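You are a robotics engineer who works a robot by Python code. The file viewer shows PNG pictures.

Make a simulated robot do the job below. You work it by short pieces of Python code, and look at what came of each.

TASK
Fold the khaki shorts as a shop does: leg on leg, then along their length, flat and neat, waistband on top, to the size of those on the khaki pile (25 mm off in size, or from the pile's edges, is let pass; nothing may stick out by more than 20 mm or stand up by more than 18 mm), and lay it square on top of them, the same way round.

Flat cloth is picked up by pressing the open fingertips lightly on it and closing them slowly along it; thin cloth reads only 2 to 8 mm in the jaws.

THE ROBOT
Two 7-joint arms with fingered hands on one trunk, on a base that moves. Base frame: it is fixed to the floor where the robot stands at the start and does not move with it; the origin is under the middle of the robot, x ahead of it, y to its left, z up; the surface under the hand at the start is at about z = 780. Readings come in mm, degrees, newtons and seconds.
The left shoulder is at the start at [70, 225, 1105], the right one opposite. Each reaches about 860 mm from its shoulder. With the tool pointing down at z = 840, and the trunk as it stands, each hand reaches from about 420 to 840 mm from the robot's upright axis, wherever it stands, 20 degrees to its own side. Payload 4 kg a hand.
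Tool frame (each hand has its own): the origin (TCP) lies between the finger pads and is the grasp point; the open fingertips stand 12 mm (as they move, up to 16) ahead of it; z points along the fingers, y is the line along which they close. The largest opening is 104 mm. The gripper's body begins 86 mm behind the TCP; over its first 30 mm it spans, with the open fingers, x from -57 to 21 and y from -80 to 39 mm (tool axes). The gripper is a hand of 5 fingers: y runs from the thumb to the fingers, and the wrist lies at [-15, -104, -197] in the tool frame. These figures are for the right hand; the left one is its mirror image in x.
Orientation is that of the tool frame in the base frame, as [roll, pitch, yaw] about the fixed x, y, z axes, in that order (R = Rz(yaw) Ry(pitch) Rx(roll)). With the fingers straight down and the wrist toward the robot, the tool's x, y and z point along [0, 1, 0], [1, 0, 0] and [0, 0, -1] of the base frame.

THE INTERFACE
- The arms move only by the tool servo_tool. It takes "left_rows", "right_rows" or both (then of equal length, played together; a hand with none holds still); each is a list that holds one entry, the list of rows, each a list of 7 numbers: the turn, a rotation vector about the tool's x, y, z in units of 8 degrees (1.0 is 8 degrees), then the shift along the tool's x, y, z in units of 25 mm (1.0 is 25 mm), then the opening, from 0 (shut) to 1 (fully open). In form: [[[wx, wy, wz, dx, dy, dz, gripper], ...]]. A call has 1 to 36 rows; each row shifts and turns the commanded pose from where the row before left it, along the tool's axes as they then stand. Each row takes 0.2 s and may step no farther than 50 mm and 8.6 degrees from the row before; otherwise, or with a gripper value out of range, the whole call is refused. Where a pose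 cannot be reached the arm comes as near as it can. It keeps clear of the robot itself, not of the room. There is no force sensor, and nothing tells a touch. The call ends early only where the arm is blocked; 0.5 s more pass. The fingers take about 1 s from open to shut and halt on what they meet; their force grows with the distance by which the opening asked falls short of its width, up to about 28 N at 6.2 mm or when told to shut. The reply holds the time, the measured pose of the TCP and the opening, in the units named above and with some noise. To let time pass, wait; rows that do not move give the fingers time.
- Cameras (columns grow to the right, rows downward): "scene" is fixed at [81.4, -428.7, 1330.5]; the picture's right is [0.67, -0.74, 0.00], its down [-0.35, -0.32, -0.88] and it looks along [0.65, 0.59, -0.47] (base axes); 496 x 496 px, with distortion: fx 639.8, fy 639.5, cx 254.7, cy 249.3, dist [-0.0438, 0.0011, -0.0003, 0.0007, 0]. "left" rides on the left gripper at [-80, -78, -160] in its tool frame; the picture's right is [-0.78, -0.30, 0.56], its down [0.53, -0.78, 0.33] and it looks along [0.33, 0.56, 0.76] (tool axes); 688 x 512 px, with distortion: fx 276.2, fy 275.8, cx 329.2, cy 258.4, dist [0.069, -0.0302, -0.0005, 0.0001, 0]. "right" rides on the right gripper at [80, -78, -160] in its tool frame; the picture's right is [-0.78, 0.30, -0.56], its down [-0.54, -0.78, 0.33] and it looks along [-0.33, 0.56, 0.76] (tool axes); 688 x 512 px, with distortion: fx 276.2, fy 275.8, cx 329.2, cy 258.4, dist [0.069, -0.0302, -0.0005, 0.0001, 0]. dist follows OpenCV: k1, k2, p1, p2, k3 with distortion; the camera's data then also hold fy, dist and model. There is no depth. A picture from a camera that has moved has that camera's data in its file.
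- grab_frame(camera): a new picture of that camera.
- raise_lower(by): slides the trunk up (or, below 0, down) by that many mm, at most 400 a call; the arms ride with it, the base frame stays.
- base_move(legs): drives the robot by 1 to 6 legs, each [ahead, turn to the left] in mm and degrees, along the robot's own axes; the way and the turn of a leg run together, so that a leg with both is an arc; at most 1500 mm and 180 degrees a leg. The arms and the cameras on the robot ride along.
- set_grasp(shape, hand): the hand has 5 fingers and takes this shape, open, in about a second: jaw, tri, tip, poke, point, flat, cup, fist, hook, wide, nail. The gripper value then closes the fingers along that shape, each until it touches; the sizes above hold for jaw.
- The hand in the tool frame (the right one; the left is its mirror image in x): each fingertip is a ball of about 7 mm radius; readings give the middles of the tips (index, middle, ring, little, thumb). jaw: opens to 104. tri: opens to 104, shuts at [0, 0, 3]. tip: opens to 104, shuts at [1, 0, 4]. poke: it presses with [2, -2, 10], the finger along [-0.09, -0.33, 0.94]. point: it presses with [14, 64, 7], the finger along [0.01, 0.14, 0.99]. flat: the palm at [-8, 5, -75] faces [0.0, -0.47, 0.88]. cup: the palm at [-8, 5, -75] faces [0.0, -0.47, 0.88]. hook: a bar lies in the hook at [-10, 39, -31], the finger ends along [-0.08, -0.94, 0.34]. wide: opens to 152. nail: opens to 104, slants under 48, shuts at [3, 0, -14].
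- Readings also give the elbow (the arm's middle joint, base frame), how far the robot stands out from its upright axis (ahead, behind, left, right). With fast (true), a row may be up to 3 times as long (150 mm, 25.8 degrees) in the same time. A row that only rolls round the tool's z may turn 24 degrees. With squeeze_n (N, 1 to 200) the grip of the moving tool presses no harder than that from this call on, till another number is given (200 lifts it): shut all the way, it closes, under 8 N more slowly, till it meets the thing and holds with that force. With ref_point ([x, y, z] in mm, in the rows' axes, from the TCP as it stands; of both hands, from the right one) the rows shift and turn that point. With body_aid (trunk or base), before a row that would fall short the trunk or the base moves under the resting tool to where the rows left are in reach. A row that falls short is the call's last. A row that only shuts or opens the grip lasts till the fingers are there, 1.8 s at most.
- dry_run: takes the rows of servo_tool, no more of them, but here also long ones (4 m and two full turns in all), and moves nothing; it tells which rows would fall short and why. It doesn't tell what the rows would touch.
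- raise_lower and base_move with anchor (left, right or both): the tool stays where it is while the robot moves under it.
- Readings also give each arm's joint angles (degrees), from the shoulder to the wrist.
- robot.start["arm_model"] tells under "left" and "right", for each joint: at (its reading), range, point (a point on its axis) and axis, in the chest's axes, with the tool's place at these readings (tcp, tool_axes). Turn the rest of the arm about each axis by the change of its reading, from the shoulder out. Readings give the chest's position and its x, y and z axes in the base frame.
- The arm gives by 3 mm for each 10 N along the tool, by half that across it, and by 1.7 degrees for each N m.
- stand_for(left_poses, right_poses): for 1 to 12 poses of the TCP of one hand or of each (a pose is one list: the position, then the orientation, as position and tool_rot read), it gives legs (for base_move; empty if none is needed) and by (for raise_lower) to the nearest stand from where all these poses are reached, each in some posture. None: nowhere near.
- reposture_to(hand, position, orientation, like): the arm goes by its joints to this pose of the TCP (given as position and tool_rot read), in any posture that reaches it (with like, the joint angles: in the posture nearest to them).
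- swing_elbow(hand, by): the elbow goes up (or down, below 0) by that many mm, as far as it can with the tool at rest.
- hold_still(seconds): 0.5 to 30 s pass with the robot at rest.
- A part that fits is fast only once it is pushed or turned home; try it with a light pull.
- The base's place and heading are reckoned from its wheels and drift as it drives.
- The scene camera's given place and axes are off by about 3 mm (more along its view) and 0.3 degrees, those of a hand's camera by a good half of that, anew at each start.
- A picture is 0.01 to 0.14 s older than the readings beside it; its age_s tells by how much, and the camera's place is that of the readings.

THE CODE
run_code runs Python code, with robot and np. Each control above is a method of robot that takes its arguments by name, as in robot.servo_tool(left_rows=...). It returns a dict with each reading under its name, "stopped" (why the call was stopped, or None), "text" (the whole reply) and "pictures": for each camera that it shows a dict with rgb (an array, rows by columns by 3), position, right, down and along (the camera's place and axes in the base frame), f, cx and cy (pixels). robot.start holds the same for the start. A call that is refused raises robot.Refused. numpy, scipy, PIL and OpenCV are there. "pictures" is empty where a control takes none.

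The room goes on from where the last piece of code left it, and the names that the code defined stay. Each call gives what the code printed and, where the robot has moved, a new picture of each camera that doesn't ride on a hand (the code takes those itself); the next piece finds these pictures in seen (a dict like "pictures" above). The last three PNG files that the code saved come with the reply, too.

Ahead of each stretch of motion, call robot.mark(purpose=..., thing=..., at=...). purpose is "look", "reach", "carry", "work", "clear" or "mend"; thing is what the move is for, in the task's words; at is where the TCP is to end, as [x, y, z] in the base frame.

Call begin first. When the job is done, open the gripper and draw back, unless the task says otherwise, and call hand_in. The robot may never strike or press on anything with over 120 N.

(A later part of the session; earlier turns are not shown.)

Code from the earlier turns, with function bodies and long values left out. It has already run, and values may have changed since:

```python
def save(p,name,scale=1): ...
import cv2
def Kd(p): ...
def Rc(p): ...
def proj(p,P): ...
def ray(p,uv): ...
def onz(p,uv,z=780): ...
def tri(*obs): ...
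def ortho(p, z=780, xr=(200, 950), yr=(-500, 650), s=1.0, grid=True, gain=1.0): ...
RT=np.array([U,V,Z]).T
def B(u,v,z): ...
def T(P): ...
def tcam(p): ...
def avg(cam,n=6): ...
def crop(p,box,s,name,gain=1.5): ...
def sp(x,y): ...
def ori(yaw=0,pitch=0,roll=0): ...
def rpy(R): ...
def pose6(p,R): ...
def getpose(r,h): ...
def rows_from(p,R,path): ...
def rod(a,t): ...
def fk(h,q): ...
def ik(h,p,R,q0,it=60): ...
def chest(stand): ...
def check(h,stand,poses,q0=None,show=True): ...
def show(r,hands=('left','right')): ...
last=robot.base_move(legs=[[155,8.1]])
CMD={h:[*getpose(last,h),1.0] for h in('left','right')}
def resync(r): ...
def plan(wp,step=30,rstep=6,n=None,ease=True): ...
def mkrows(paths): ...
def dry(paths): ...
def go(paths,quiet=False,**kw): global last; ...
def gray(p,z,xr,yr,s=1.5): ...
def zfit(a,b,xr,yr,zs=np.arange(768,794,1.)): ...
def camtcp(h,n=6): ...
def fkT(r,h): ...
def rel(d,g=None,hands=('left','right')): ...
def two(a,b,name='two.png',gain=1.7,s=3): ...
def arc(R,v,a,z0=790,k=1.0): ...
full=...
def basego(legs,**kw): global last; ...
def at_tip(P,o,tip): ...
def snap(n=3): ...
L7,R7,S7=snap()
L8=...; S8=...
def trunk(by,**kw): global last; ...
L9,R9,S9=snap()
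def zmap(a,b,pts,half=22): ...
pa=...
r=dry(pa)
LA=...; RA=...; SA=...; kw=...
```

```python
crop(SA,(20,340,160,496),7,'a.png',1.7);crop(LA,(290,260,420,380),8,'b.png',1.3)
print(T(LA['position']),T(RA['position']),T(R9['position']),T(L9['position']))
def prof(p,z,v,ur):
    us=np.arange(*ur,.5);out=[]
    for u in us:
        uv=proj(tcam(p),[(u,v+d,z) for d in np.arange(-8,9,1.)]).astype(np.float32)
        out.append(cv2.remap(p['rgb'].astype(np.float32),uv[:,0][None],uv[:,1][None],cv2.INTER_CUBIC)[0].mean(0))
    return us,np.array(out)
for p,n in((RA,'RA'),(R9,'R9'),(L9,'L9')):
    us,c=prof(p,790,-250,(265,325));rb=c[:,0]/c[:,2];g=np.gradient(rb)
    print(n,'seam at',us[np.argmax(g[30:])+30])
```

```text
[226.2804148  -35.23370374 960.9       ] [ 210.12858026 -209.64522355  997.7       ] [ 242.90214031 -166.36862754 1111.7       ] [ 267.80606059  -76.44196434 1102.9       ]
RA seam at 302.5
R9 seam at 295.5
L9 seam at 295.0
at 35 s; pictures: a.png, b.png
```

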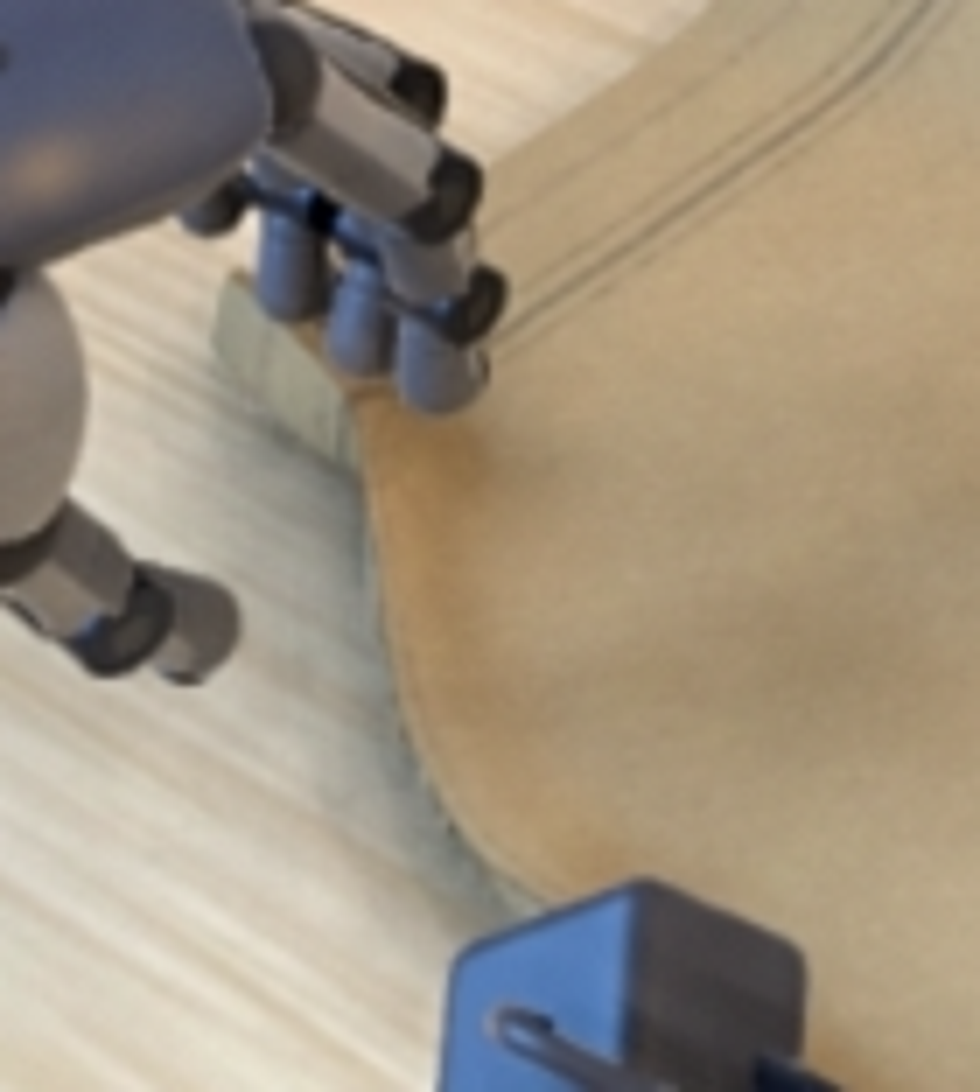

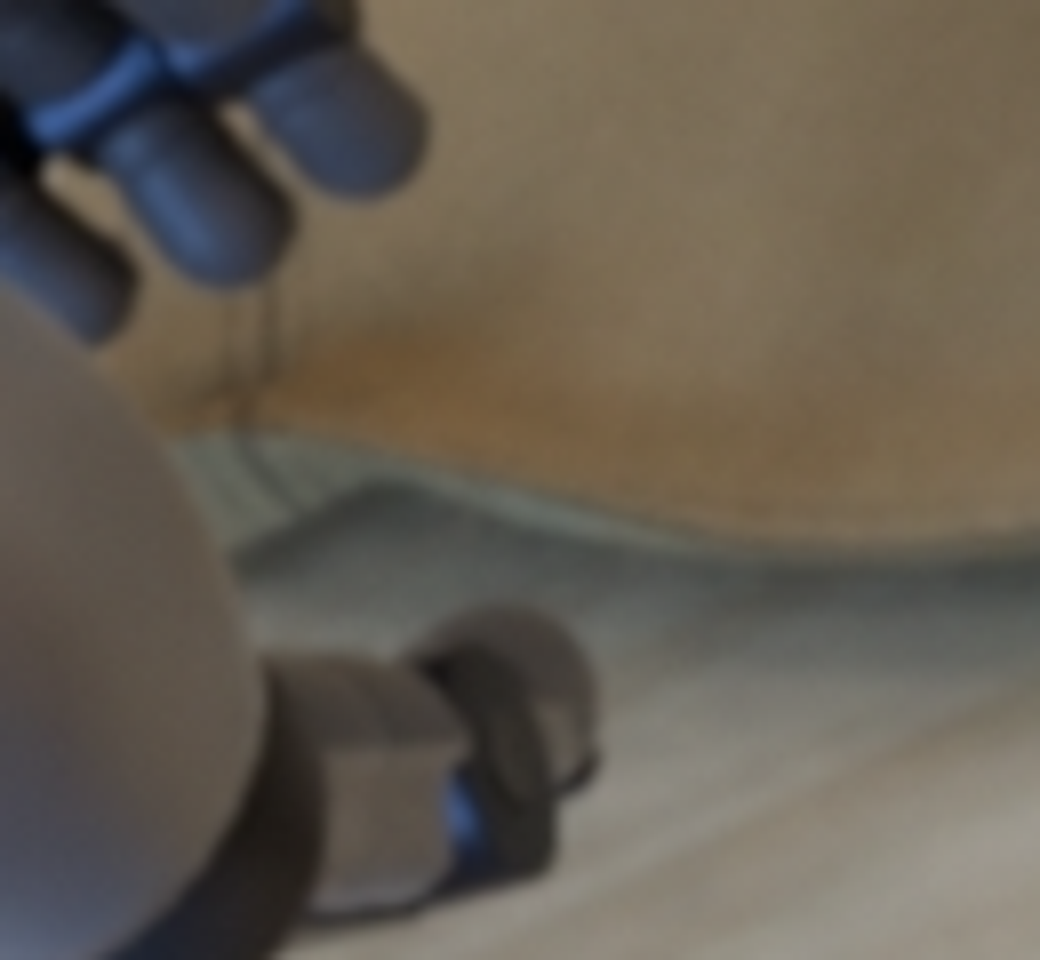

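```python
def cp(x,y,x0,y0,s): return (x0+(x+.5)/s-.5,y0+(y+.5)/s-.5)
print('top',tri((tcam(SA),cp(350,393,20,340,7)),(tcam(LA),cp(243,428,290,260,8))))
print('foot',tri((tcam(SA),cp(343,465,20,340,7)),(tcam(LA),cp(305,515,290,260,8))))
# right seam
for z in (795,800,805,810,815):
    print(z,[round(c[0]+(a-c[0])*(c[2]-z)/(c[2]-790),1) for c,a in((T(RA['position']),302.5),(T(R9['position']),295.5),(T(L9['position']),295))])
```

```text
top (array([387.7,  78.3, 810. ]), [0.0, 0.0])
foot (array([385.8,  81.3, 794.6]), [0.8, 0.8])
795 [np.float64(300.3), np.float64(294.7), np.float64(294.6)]
800 [np.float64(298.1), np.float64(293.9), np.float64(294.1)]
805 [np.float64(295.8), np.float64(293.0), np.float64(293.7)]
810 [np.float64(293.6), np.float64(292.2), np.float64(293.3)]
815 [np.float64(291.4), np.float64(291.4), np.float64(292.8)]
at 35 s; pictures: none, as the robot has not moved
```

```python
CMD['left'][0]+=RT@np.array([2.7,1,-1.3]);CMD['right'][0]+=RT@np.array([1.6,3.4,-1.2])
pa=plan({'left':[((384,82,832),(0,13,0),.36),((389,86,803),(0,10,0),.36)],'right':[((291,-288,825),(3,0,0),.38),((291,-290,801),(3,0,0),.38)]},step=14)
for h in pa:
    p,R,g=pa[h][-1];pa[h]+=[(p,R,g*k) for k in (.8,.6,.4,.2,0,0)]
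r=dry(pa)
if 'fall short' not in r['text']:
    go(pa,squeeze_n=12)
    LB,RB,SB=snap();two(LB,RB,'b.png',1.4)
```

```text
every row is in reach
t 40.2 stopped None base [-60.1, -26.6, 8.5] chest [ -64.7  -13.6 1216.8] out [497.0, 270.0, 479.0, 610.0]
left T [387.8  85.7 802.9] rot [170.2, 0.0, 98.4] w 8.1 elbow [ 248.  394. 1086.] q [63, 37, -109, 119, 4, -80, 105]
   tips [[-6.3, 10.2, 3.1], [11.0, 8.1, 3.2], [28.0, 6.8, 0.7], [42.6, 8.8, -12.2], [-0.6, -3.0, 0.1]]
right T [ 289.  -290.4  799.2] rot [-179.9, -0.4, 101.5] w 8.5 elbow [  69. -554. 1149.] q [45, 77, -96, 133, 3, -54, 87]
   tips [[5.7, 10.1, 2.4], [-10.7, 9.9, 3.4], [-26.8, 7.0, 0.1], [-43.5, 9.3, -11.7], [1.0, -1.7, -0.2]]
   left meas-cmd [-1.2 -0.3 -0.1] [0.  0.2 0. ]
   right meas-cmd [-2.  -0.4 -1.8] [0.4 0.1 0.1]
at 40 s; pictures: scene, b.png
```

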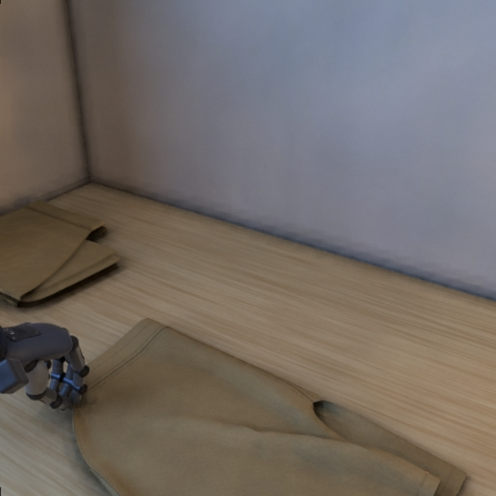

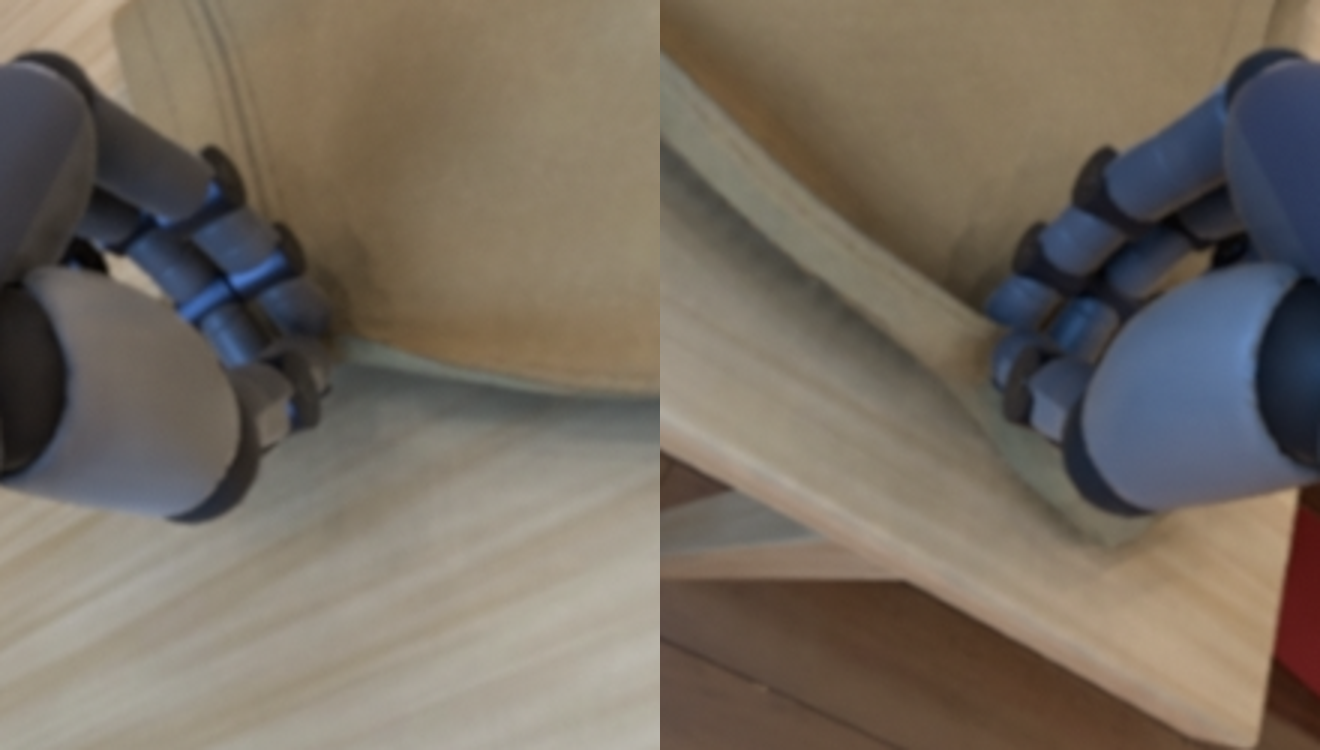

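```python
pa=plan({'left':[((398,86,835),None,None),((428,86,872),(0,5,0),None)],'right':[((305,-290,850),None,None),((350,-290,915),(2,0,0),None)]},step=22)
r=dry(pa)
if 'fall short' not in r['text']:
    robot.mark(purpose='mend',thing='lift the upper leg of the khaki shorts to lay it again',at=[float(x) for x in B(612,-290,1068)])
    go(pa)
    LB,RB,SB=snap();full(LB,RB)
```

```text
every row is in reach
t 42.5 stopped None base [-60.1, -26.6, 8.5] chest [ -64.6  -13.6 1216.7] out [533.0, 270.0, 483.0, 614.0]
left T [426.   85.6 870.7] rot [174.7, 0.2, 98.4] w 0.1 elbow [ 268.  400. 1136.] q [74, 38, -103, 120, 23, -78, 96]
   tips [[-6.0, 2.0, 3.5], [11.4, 2.9, 3.4], [27.2, 4.6, 0.3], [43.0, 6.8, -12.1], [2.7, -3.9, 2.8]]
right T [ 350.2 -289.9  915.4] rot [-179.7, -0.2, 100.5] w 7.0 elbow [  72. -563. 1180.] q [61, 80, -84, 137, 35, -61, 70]
   tips [[6.0, 10.8, 3.7], [-10.7, 9.9, 3.4], [-27.6, 5.8, 0.2], [-43.6, 7.0, -12.2], [-0.6, -1.8, 0.2]]
   left meas-cmd [-2.  -0.4 -1.3] [-0.2 -0.3  0. ]
   right meas-cmd [0.2 0.1 0.4] [0.2 0.3 0.1]
at 44 s; pictures: scene, full.png
```

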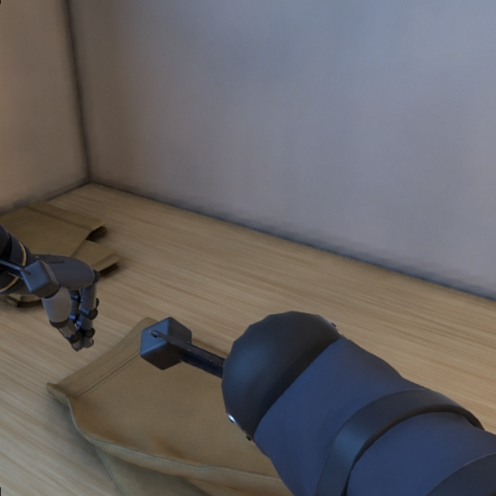

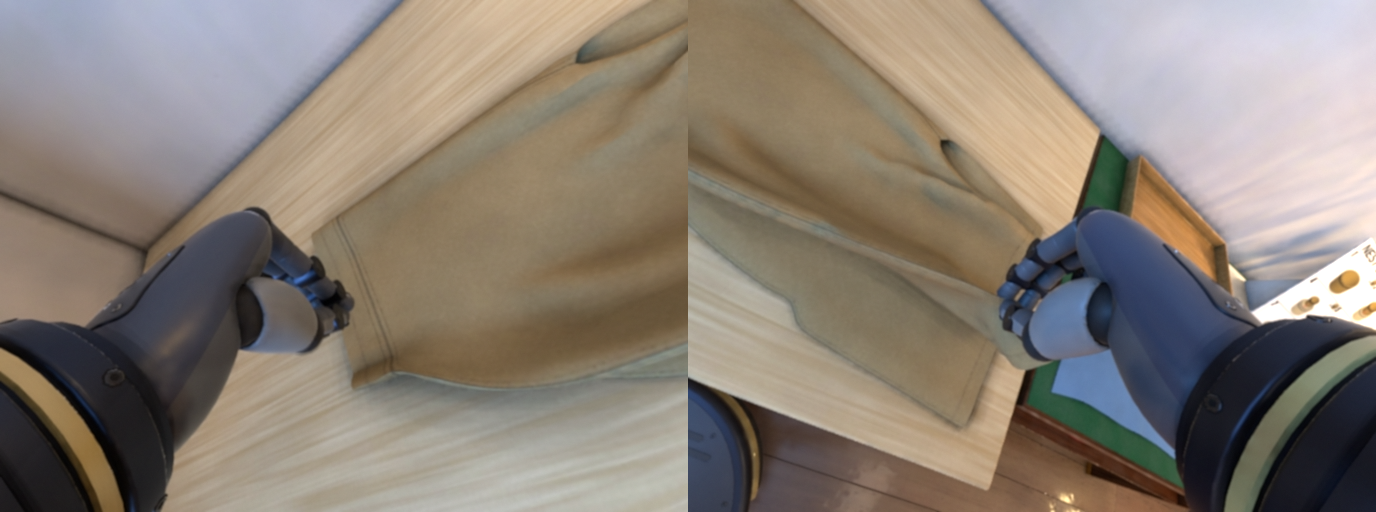

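```python
crop(SB,(20,330,200,496),6,'a.png',1.7);crop(LB,(300,300,480,420),7,'b.png',1.3)
ortho(tcam(LB),**kw).save('oL.png')
```

```text
at 44 s; pictures: a.png, b.png, oL.png
```

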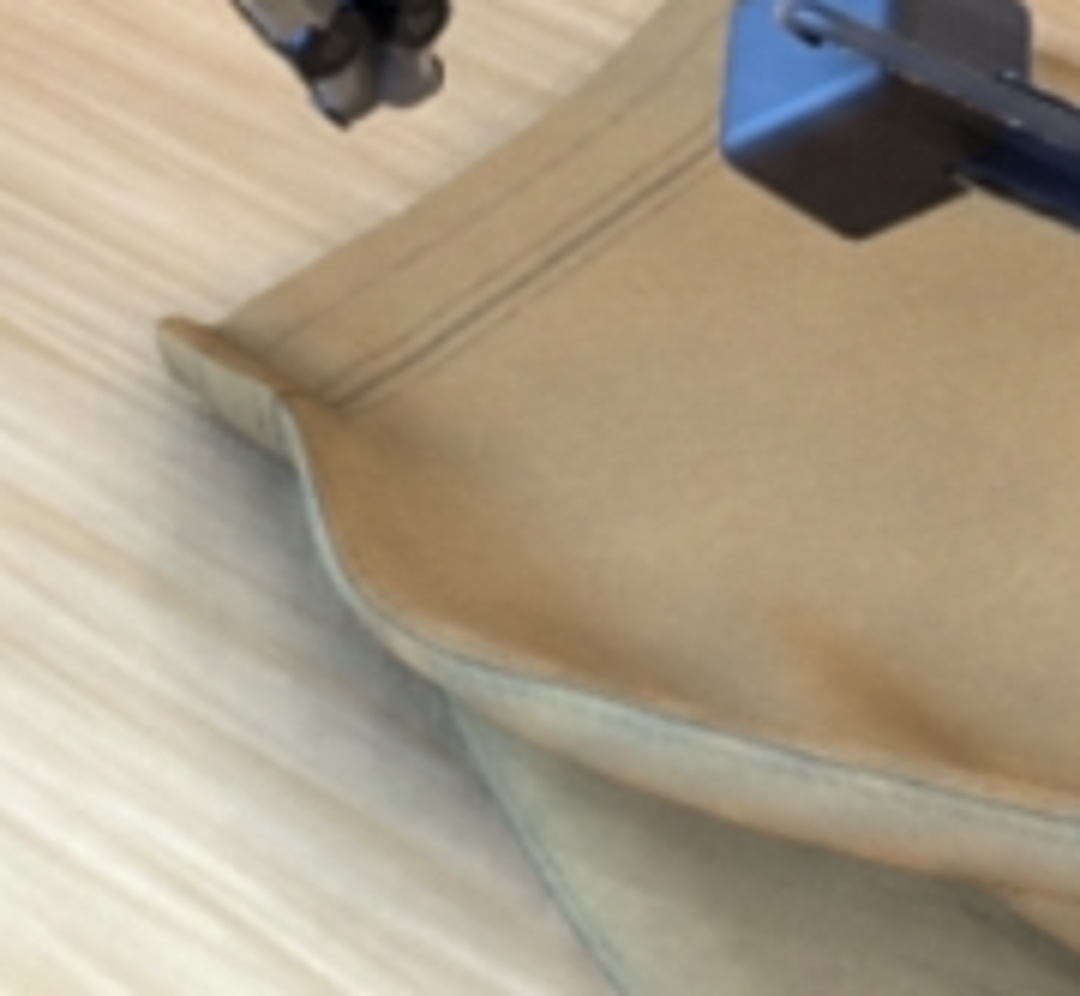

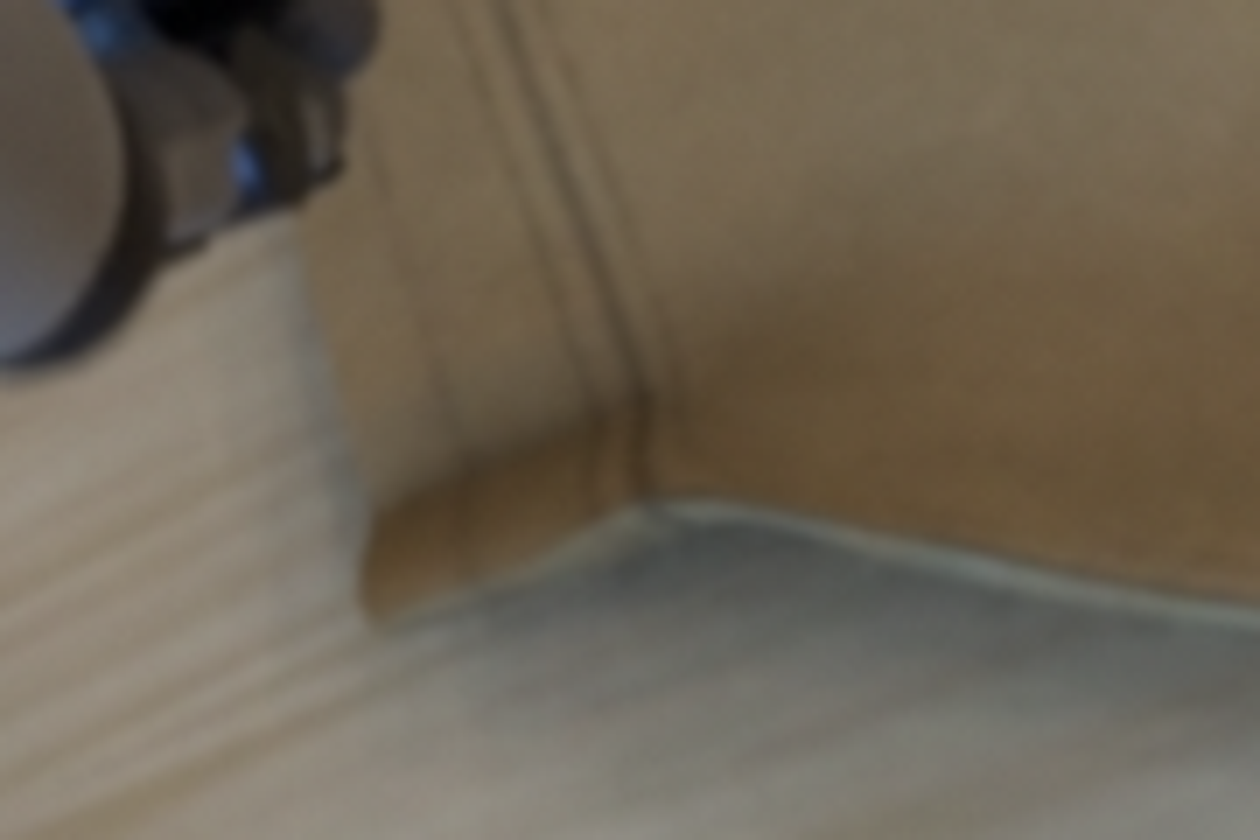

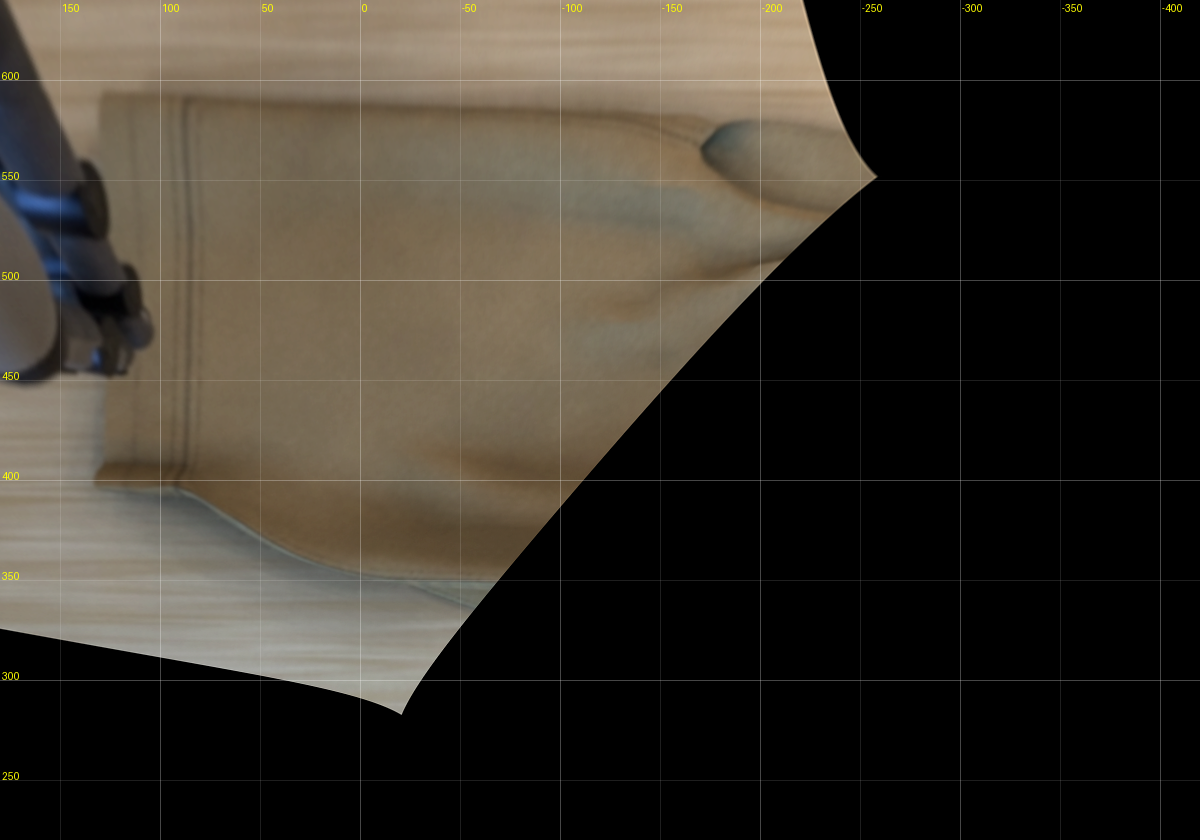

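```python
def curvetri(pa_,ptsa,pb_,ptsb):
    ptsb=np.array(ptsb,float);t=np.linspace(0,len(ptsb)-1,300)
    dense=np.stack([np.interp(t,np.arange(len(ptsb)),ptsb[:,i]) for i in (0,1)],1)
    vb=ray(pb_,dense)
    for a in ptsa:
        va=ray(pa_,a)[0];n=np.cross(va,vb);d=np.abs(n@(pb_['position']-pa_['position']))/np.linalg.norm(n,axis=1)
        print(tri((pa_,a),(pb_,dense[np.argmin(d)])))
Se=[cp(x,y,20,330,6) for x,y in [(165,322),(280,395),(303,450),(320,520),(350,585),(400,630),(470,663),(600,695),(800,755),(1070,820)]]
Le=[cp(x,y,300,300,7) for x,y in [(378,630),(650,508),(760,512),(900,545),(1050,578),(1250,605)]]
curvetri(tcam(LB),Le,tcam(SB),Se)
print('crease',tri((tcam(SB),cp(330,405,20,330,6)),(tcam(LB),cp(645,395,300,300,7))))
```

```text
(array([392.9, 124.8, 802.6]), [0.2, 0.2])
(array([398.1,  95.4, 780.7]), [0.0, 0.0])
(array([401. ,  93.5, 746.4]), [0.0, 0.0])
(array([387. ,  73.1, 764.4]), [0.0, 0.0])
(array([375.3,  55.3, 780.5]), [0.0, 0.0])
(array([364.4,  36.3, 796. ]), [0.0, 0.0])
crease (array([404.6,  87.8, 791.9]), [2.5, 2.5])
at 44 s; pictures: none, as the robot has not moved
```

```python
print('band seam end',tri((tcam(SB),cp(280,395,20,330,6)),(tcam(LB),cp(650,508,300,300,7))))
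for z in (800,810,820,830,840,850):
    print(z,'L',onz(tcam(LB),Le[2:]+[(520,388),(560,381),(600,372)],z)[:,:2].round().astype(int).tolist())
    print(z,'S',onz(tcam(SB),Se[2:],z)[:,:2].round().astype(int).tolist())
    print(z,'R',onz(tcam(RB),[(0,168),(40,187),(100,213)],z)[:,:2].round().astype(int).tolist())
crop(RB,(0,120,200,300),5,'b.png',1.3)
```

```text
band seam end (array([391. ,  87.4, 804. ]), [1.1, 1.1])
800 L [[388, 76], [380, 64], [372, 51], [364, 36], [355, 15], [352, -6], [350, -25]]
800 S [[384, 76], [372, 57], [363, 39], [360, 22], [361, 5], [369, -21], [379, -62], [394, -113]]
800 R [[362, -52], [365, -78], [371, -118]]
810 L [[386, 73], [378, 61], [370, 49], [363, 34], [354, 14], [351, -5], [349, -24]]
810 S [[377, 66], [365, 48], [356, 30], [353, 13], [355, -4], [362, -29], [372, -69], [387, -119]]
810 R [[358, -58], [361, -83], [367, -121]]
820 L [[383, 70], [376, 58], [369, 47], [361, 33], [353, 14], [350, -5], [348, -22]]
820 S [[370, 56], [359, 39], [350, 21], [347, 5], [348, -12], [356, -37], [365, -76], [380, -125]]
820 R [[355, -64], [358, -88], [364, -125]]
830 L [[381, 67], [374, 56], [367, 45], [360, 32], [352, 13], [349, -4], [348, -21]]
830 S [[363, 47], [352, 29], [343, 12], [340, -4], [342, -20], [349, -45], [358, -83], [373, -131]]
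830 R [[351, -70], [354, -92], [360, -128]]
840 L [[378, 64], [372, 53], [365, 43], [359, 30], [351, 13], [349, -4], [347, -20]]
840 S [[357, 37], [345, 20], [337, 3], [334, -13], [335, -29], [343, -53], [351, -90], [366, -137]]
840 R [[348, -75], [351, -97], [356, -132]]
850 L [[376, 60], [370, 51], [363, 41], [357, 29], [350, 12], [348, -3], [346, -18]]
850 S [[350, 27], [339, 11], [330, -6], [328, -21], [329, -37], [336, -60], [345, -98], [358, -143]]
850 R [[345, -81], [347, -102], [353, -135]]
at 44 s; pictures: b.png
```

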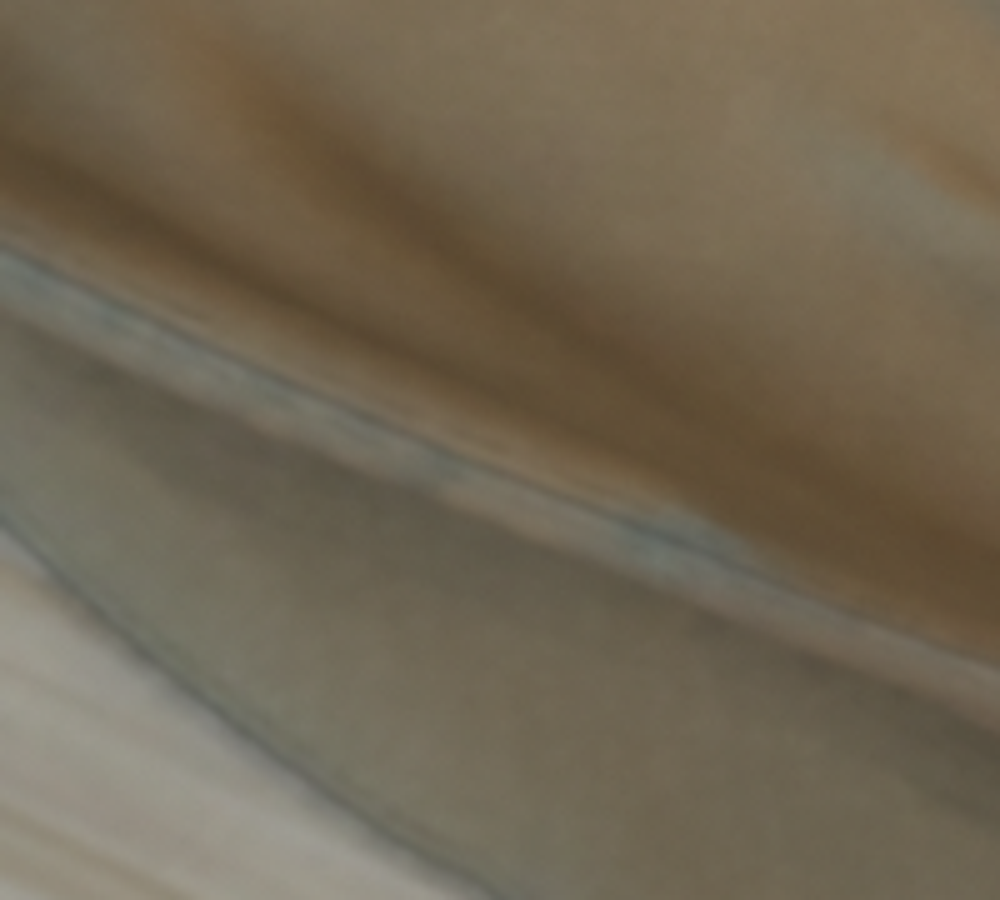

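```python
pa=plan({'left':[((365,75,868),(-10,20,0),.4),((328,62,826),(-22,36,0),.42)],'right':[((368,-290,942),None,None),((385,-290,965),(0,0,0),None)]},step=22,rstep=6)
r=dry(pa)
if 'fall short' not in r['text']:
    robot.mark(purpose='mend',thing='hip edge of the upper leg of the khaki shorts',at=[float(x) for x in pa['left'][-1][0]])
    go(pa)
    LC,RC,SC=snap();full(LC,RC);crop(SC,(0,310,220,496),5,'a.png',1.7);crop(LC,(260,200,520,420),5,'b.png',1.3)
```

```text
every row is in reach
t 48.5 stopped None base [-60.1, -26.6, 8.5] chest [ -64.7  -13.7 1216.9] out [500.0, 270.0, 512.0, 609.0]
left T [327.9  61.  824.5] rot [144.1, 0.0, 76.3] w 40.8 elbow [ 210.  424. 1064.] q [56, 43, -124, 125, -46, -77, 111]
   tips [[-6.6, 28.0, 4.0], [11.0, 29.7, 3.9], [27.9, 29.9, 0.4], [43.2, 30.8, -12.6], [0.7, -28.5, 2.7]]
right T [ 386.2 -288.9  964.9] rot [179.9, 0.0, 98.4] w 7.0 elbow [  97. -557. 1186.] q [72, 77, -82, 134, 47, -67, 65]
   tips [[6.0, 10.8, 3.7], [-10.7, 9.9, 3.4], [-27.6, 5.8, 0.2], [-43.6, 7.0, -12.2], [-0.6, -1.8, 0.2]]
   left meas-cmd [-0.1 -1.  -1.5] [ 0.   0.1 -0.1]
   right meas-cmd [ 1.2  1.1 -0.1] [ 0.  -0.1 -0. ]
at 49 s; pictures: scene, full.png, a.png, b.png
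```

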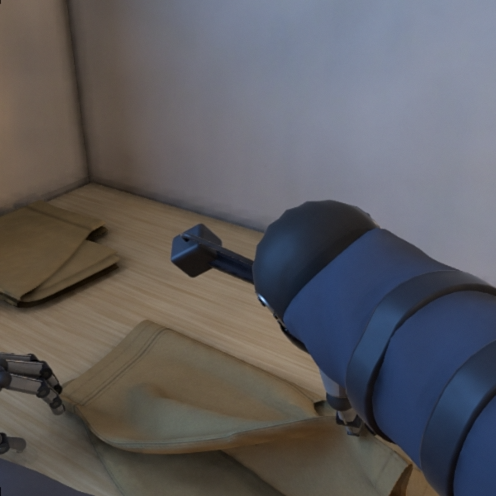

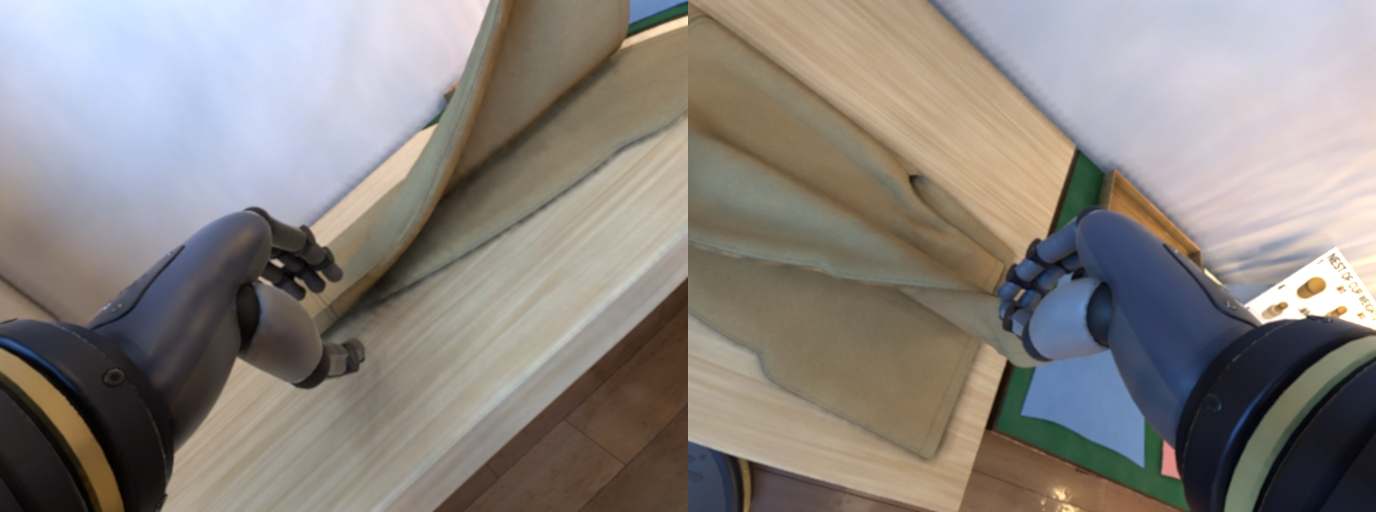

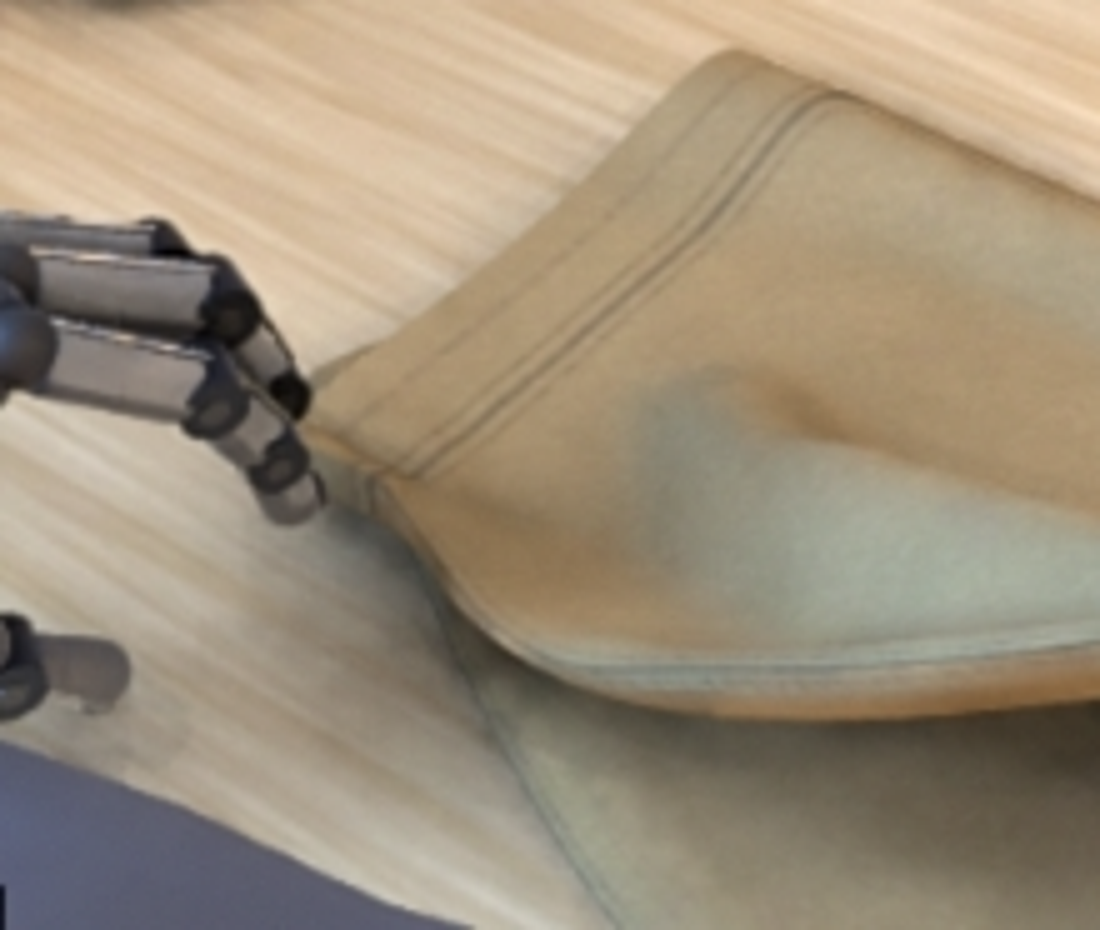

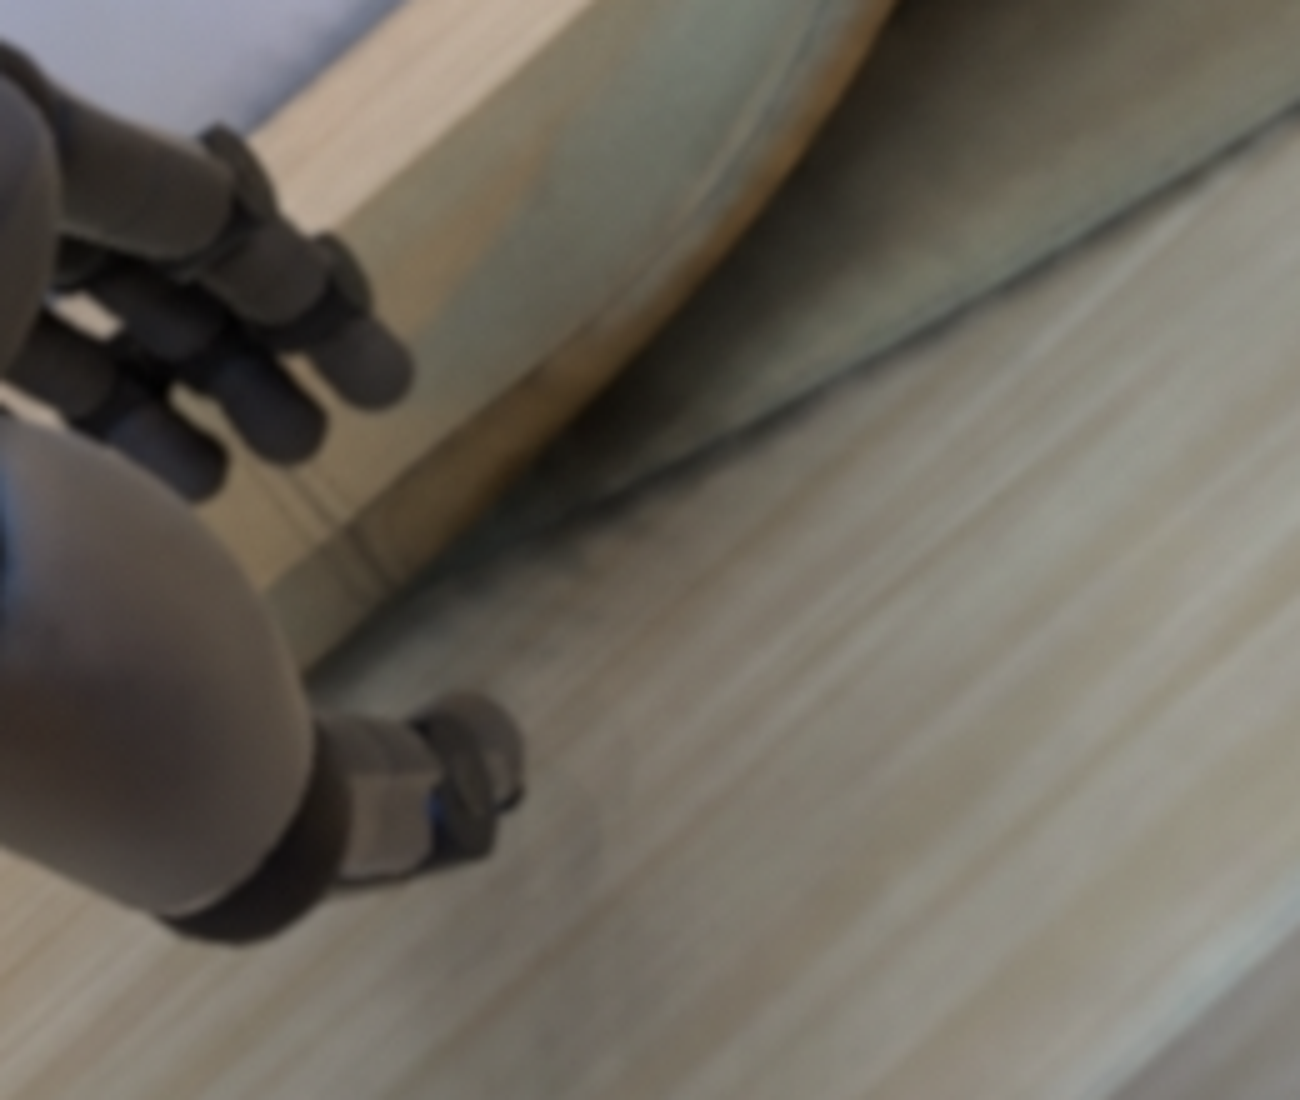

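```python
Se=[cp(x,y,0,310,5) for x,y in [(372,474),(400,505),(440,565),(480,615),(520,648),(570,668),(700,672),(850,665),(1090,640)]]
Le=[cp(x,y,260,200,5) for x,y in [(343,530),(400,480),(470,420),(540,365),(610,305),(690,215),(770,85)]]
curvetri(tcam(LC),Le,tcam(SC),Se)
print('band',tri((tcam(LC),Le[0]),(tcam(SC),Se[0])),'foot',tri((tcam(LC),cp(400,582,260,200,5)),(tcam(SC),cp(372,512,0,310,5))))
Se2=[cp(x,y,0,310,5) for x,y in [(372,512),(410,545),(450,600),(520,660),(600,698),(720,718),(870,720),(1090,700)]]
Le2=[cp(x,y,260,200,5) for x,y in [(470,520),(560,430),(650,340),(760,215),(850,70)]]
curvetri(tcam(LC),Le2,tcam(SC),Se2)
print('lower edge',onz(tcam(LC),[cp(x,y,260,200,5) for x,y in [(500,545),(620,495),(800,398),(1050,250)]],783).round())
```

```text
(array([384.3,  68.3, 805.3]), [1.2, 1.2])
(array([378.6,  55. , 808.8]), [0.0, 0.0])
(array([372. ,  38.9, 811.5]), [0.0, 0.0])
(array([365.7,  24.2, 813.4]), [0.0, 0.0])
(array([360.1,   9.7, 815.8]), [0.0, 0.0])
(array([353.1,  -7.8, 821.5]), [0.0, 0.0])
(array([344.4, -26.7, 832.7]), [0.0, 0.0])
band (array([384.3,  68.3, 805.3]), [1.2, 1.2]) foot (array([382.3,  67.9, 792.6]), [0.6, 0.6])
(array([378.9,  50.4, 793.7]), [0.0, 0.0])
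(array([368.7,  28.4, 800.5]), [0.0, 0.0])
(array([362.1,   7.7, 805.3]), [0.0, 0.0])
(array([355.2, -17.4, 812.6]), [0.0, 0.0])
(array([348.6, -39.7, 824.2]), [0.0, 0.0])
lower edge [[384.  49. 783.]
 [369.  28. 783.]
 [355.  -5. 783.]
 [340. -46. 783.]]
at 49 s; pictures: none, as the robot has not moved
```

```python
def th(P,o,g):
    a=g*52+7
    return (at_tip(P,o,(0,-a,3)),o,g)
o=(-22,36,0)
pa=plan({'left':[th((345,30,795),o,.5),th((381,15,794),o,.5)]},step=14)
p0=CMD['left'];ex=[]
for g,z in zip((.42,.34,.26,.18,.1,.04,0,0),(794.5,795.5,797,798.5,800,801,802,802)):
    P,oo,gg=th((381,15,z),o,max(g,.05));ex.append((B(*P),ori(*o),g))
pa['left']+=ex
r=dry(pa)
if 'fall short' not in r['text']:
    go(pa)
    LD,RD,SD=snap();crop(SD,(0,310,220,496),5,'a.png',1.7);crop(LD,(260,200,520,420),5,'b.png',1.3)
```

```text
every row is in reach
t 52.4 stopped None base [-60.1, -26.6, 8.5] chest [ -64.7  -13.6 1216.9] out [500.0, 270.0, 463.0, 609.0]
left T [385.3  13.5 809.7] rot [144.2, 0.0, 76.4] w 0.0 elbow [ 243.  372. 1051.] q [57, 33, -119, 114, -38, -73, 112]
   tips [[-7.8, 4.5, 5.3], [12.4, 1.4, 5.2], [27.8, 2.1, 0.7], [43.6, 2.3, -12.2], [-0.1, -10.3, 3.7]]
   left meas-cmd [-1.3  0.7 -0.4] [0.1 0.2 0. ]
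at 53 s; pictures: scene, a.png, b.png
```

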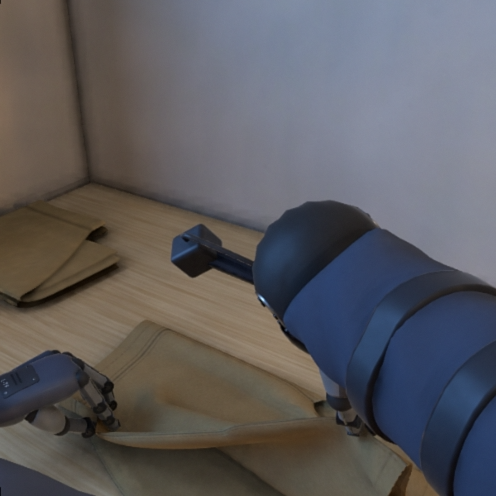

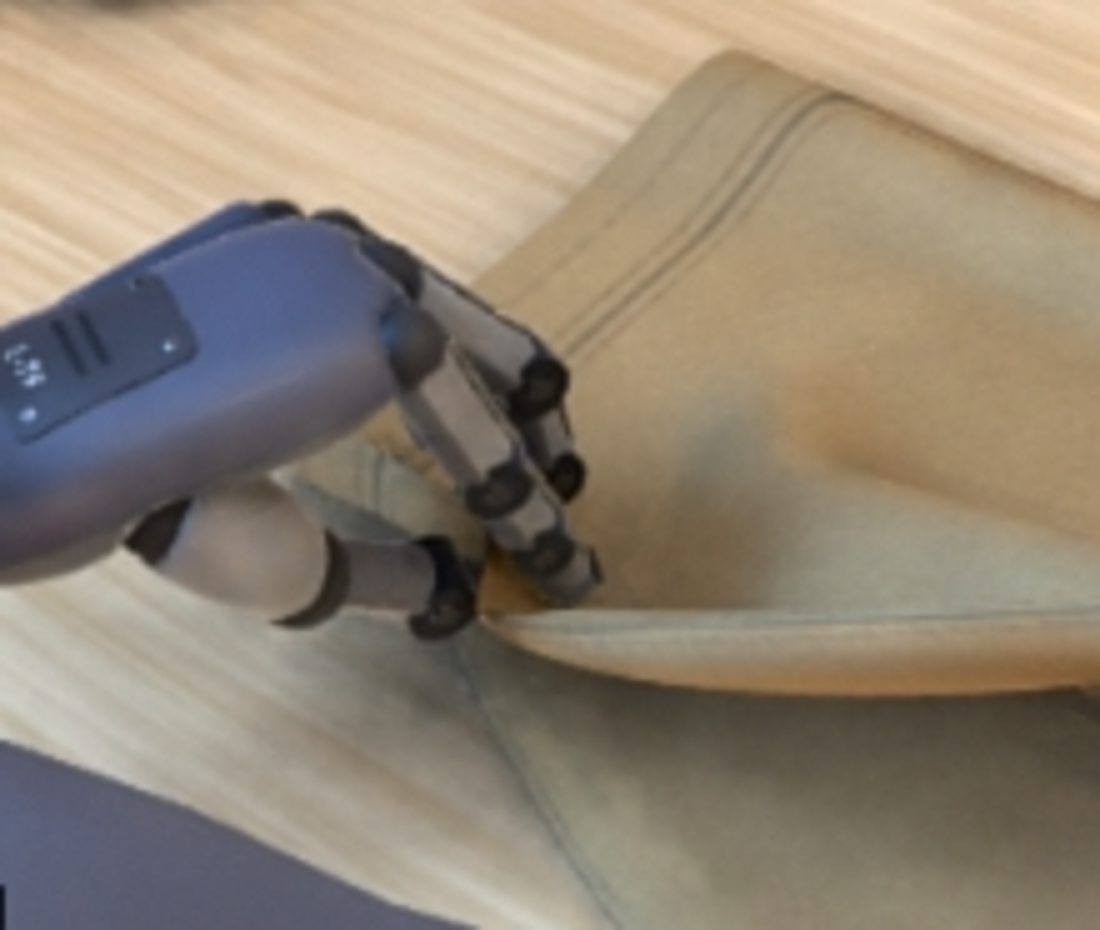

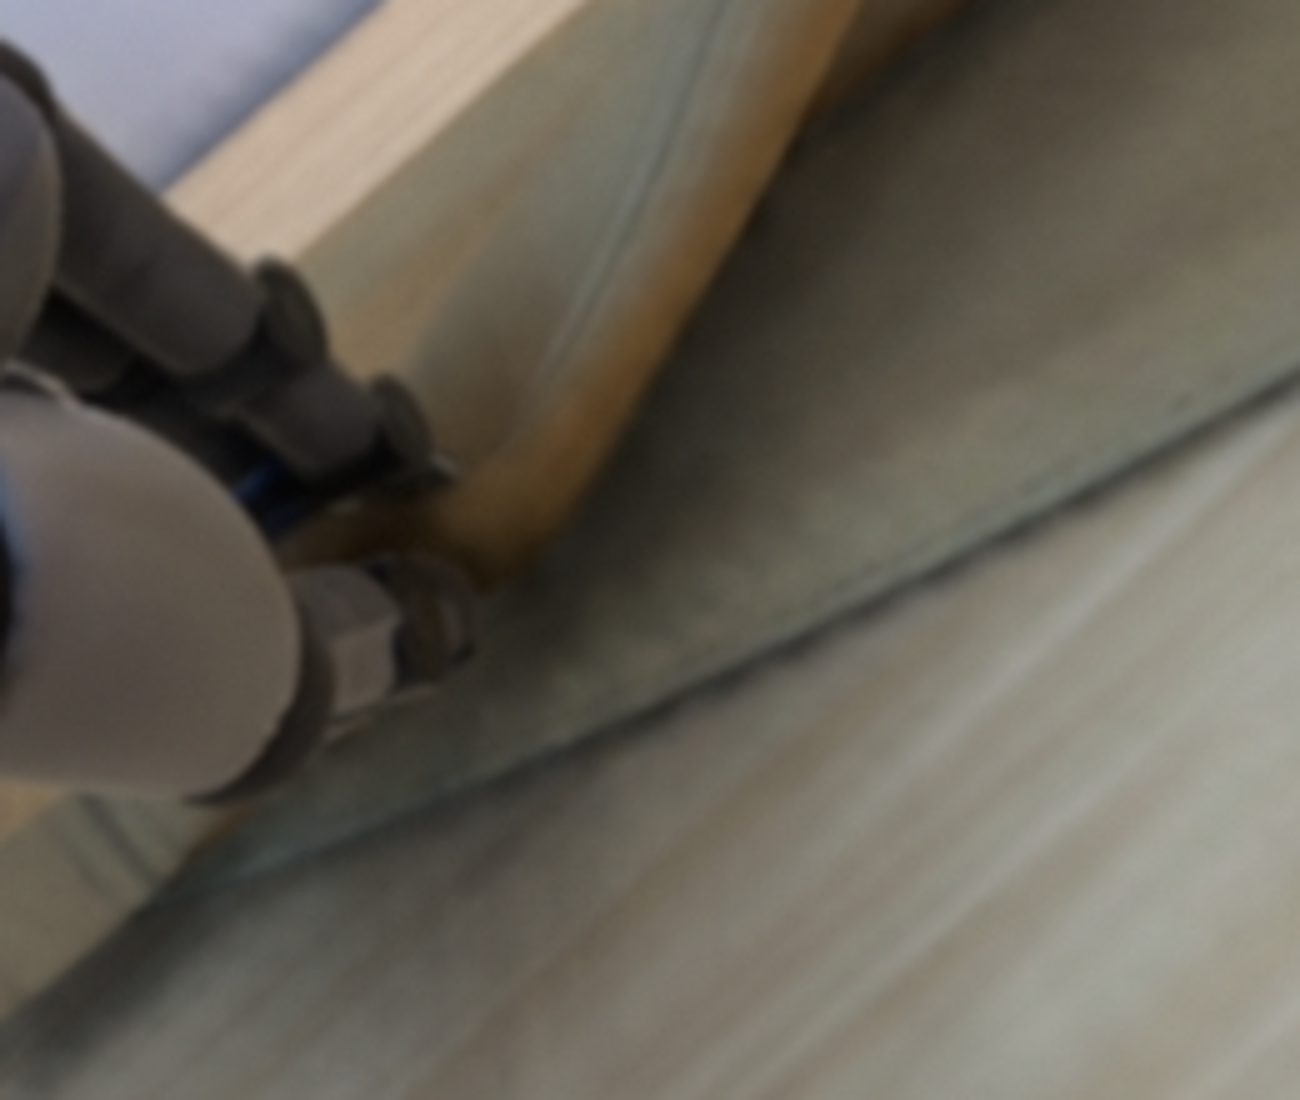

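```python
pa=plan({'left':[((397,22,852),(-20,30,0),None),((450,28,915),(-18,20,0),None),((540,30,968),(-16,10,0),None),((612,30,982),(-15,3,0),None)],
         'right':[((395,-290,975),None,None),((440,-292,1005),None,None),((525,-293,1048),None,None),((612,-293,1066),None,None)]},step=22,rstep=6)
r=dry(pa)
if 'fall short' not in r['text']:
    robot.mark(purpose='mend',thing='lift the upper leg of the khaki shorts over the centre seam',at=[float(x) for x in pa['right'][-1][0]])
    go(pa)
    LE,RE,SE=snap();full(LE,RE);save(SE,'S.png',2)
```

```text
every row is in reach
t 57.6 stopped None base [-60.1, -26.6, 8.5] chest [ -64.6  -13.6 1216.5] out [726.0, 270.0, 405.0, 527.0]
left T [612.   30.8 980.1] rot [177.0, -0.1, 83.4] w 0.0 elbow [ 318.  316. 1237.] q [95, 22, -105, 80, 64, -51, 57]
   tips [[-8.3, 2.9, 3.6], [11.2, 2.3, 5.3], [28.8, 0.1, 1.5], [42.9, 1.6, -12.9], [-0.6, -9.1, 3.0]]
right T [ 612.  -292.8 1064. ] rot [179.9, 0.0, 98.5] w 7.0 elbow [ 245. -465. 1206.] q [86, 47, -76, 82, 65, -70, 36]
   tips [[6.0, 10.8, 3.7], [-10.7, 9.9, 3.4], [-27.6, 5.8, 0.2], [-43.6, 7.0, -12.2], [-0.6, -1.8, 0.2]]
   left meas-cmd [-0.   0.8 -1.9] [ 0.1 -0.   0. ]
   right meas-cmd [-0.   0.2 -2. ] [ 0.  -0.1  0.1]
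at 59 s; pictures: scene, full.png, S.png
```

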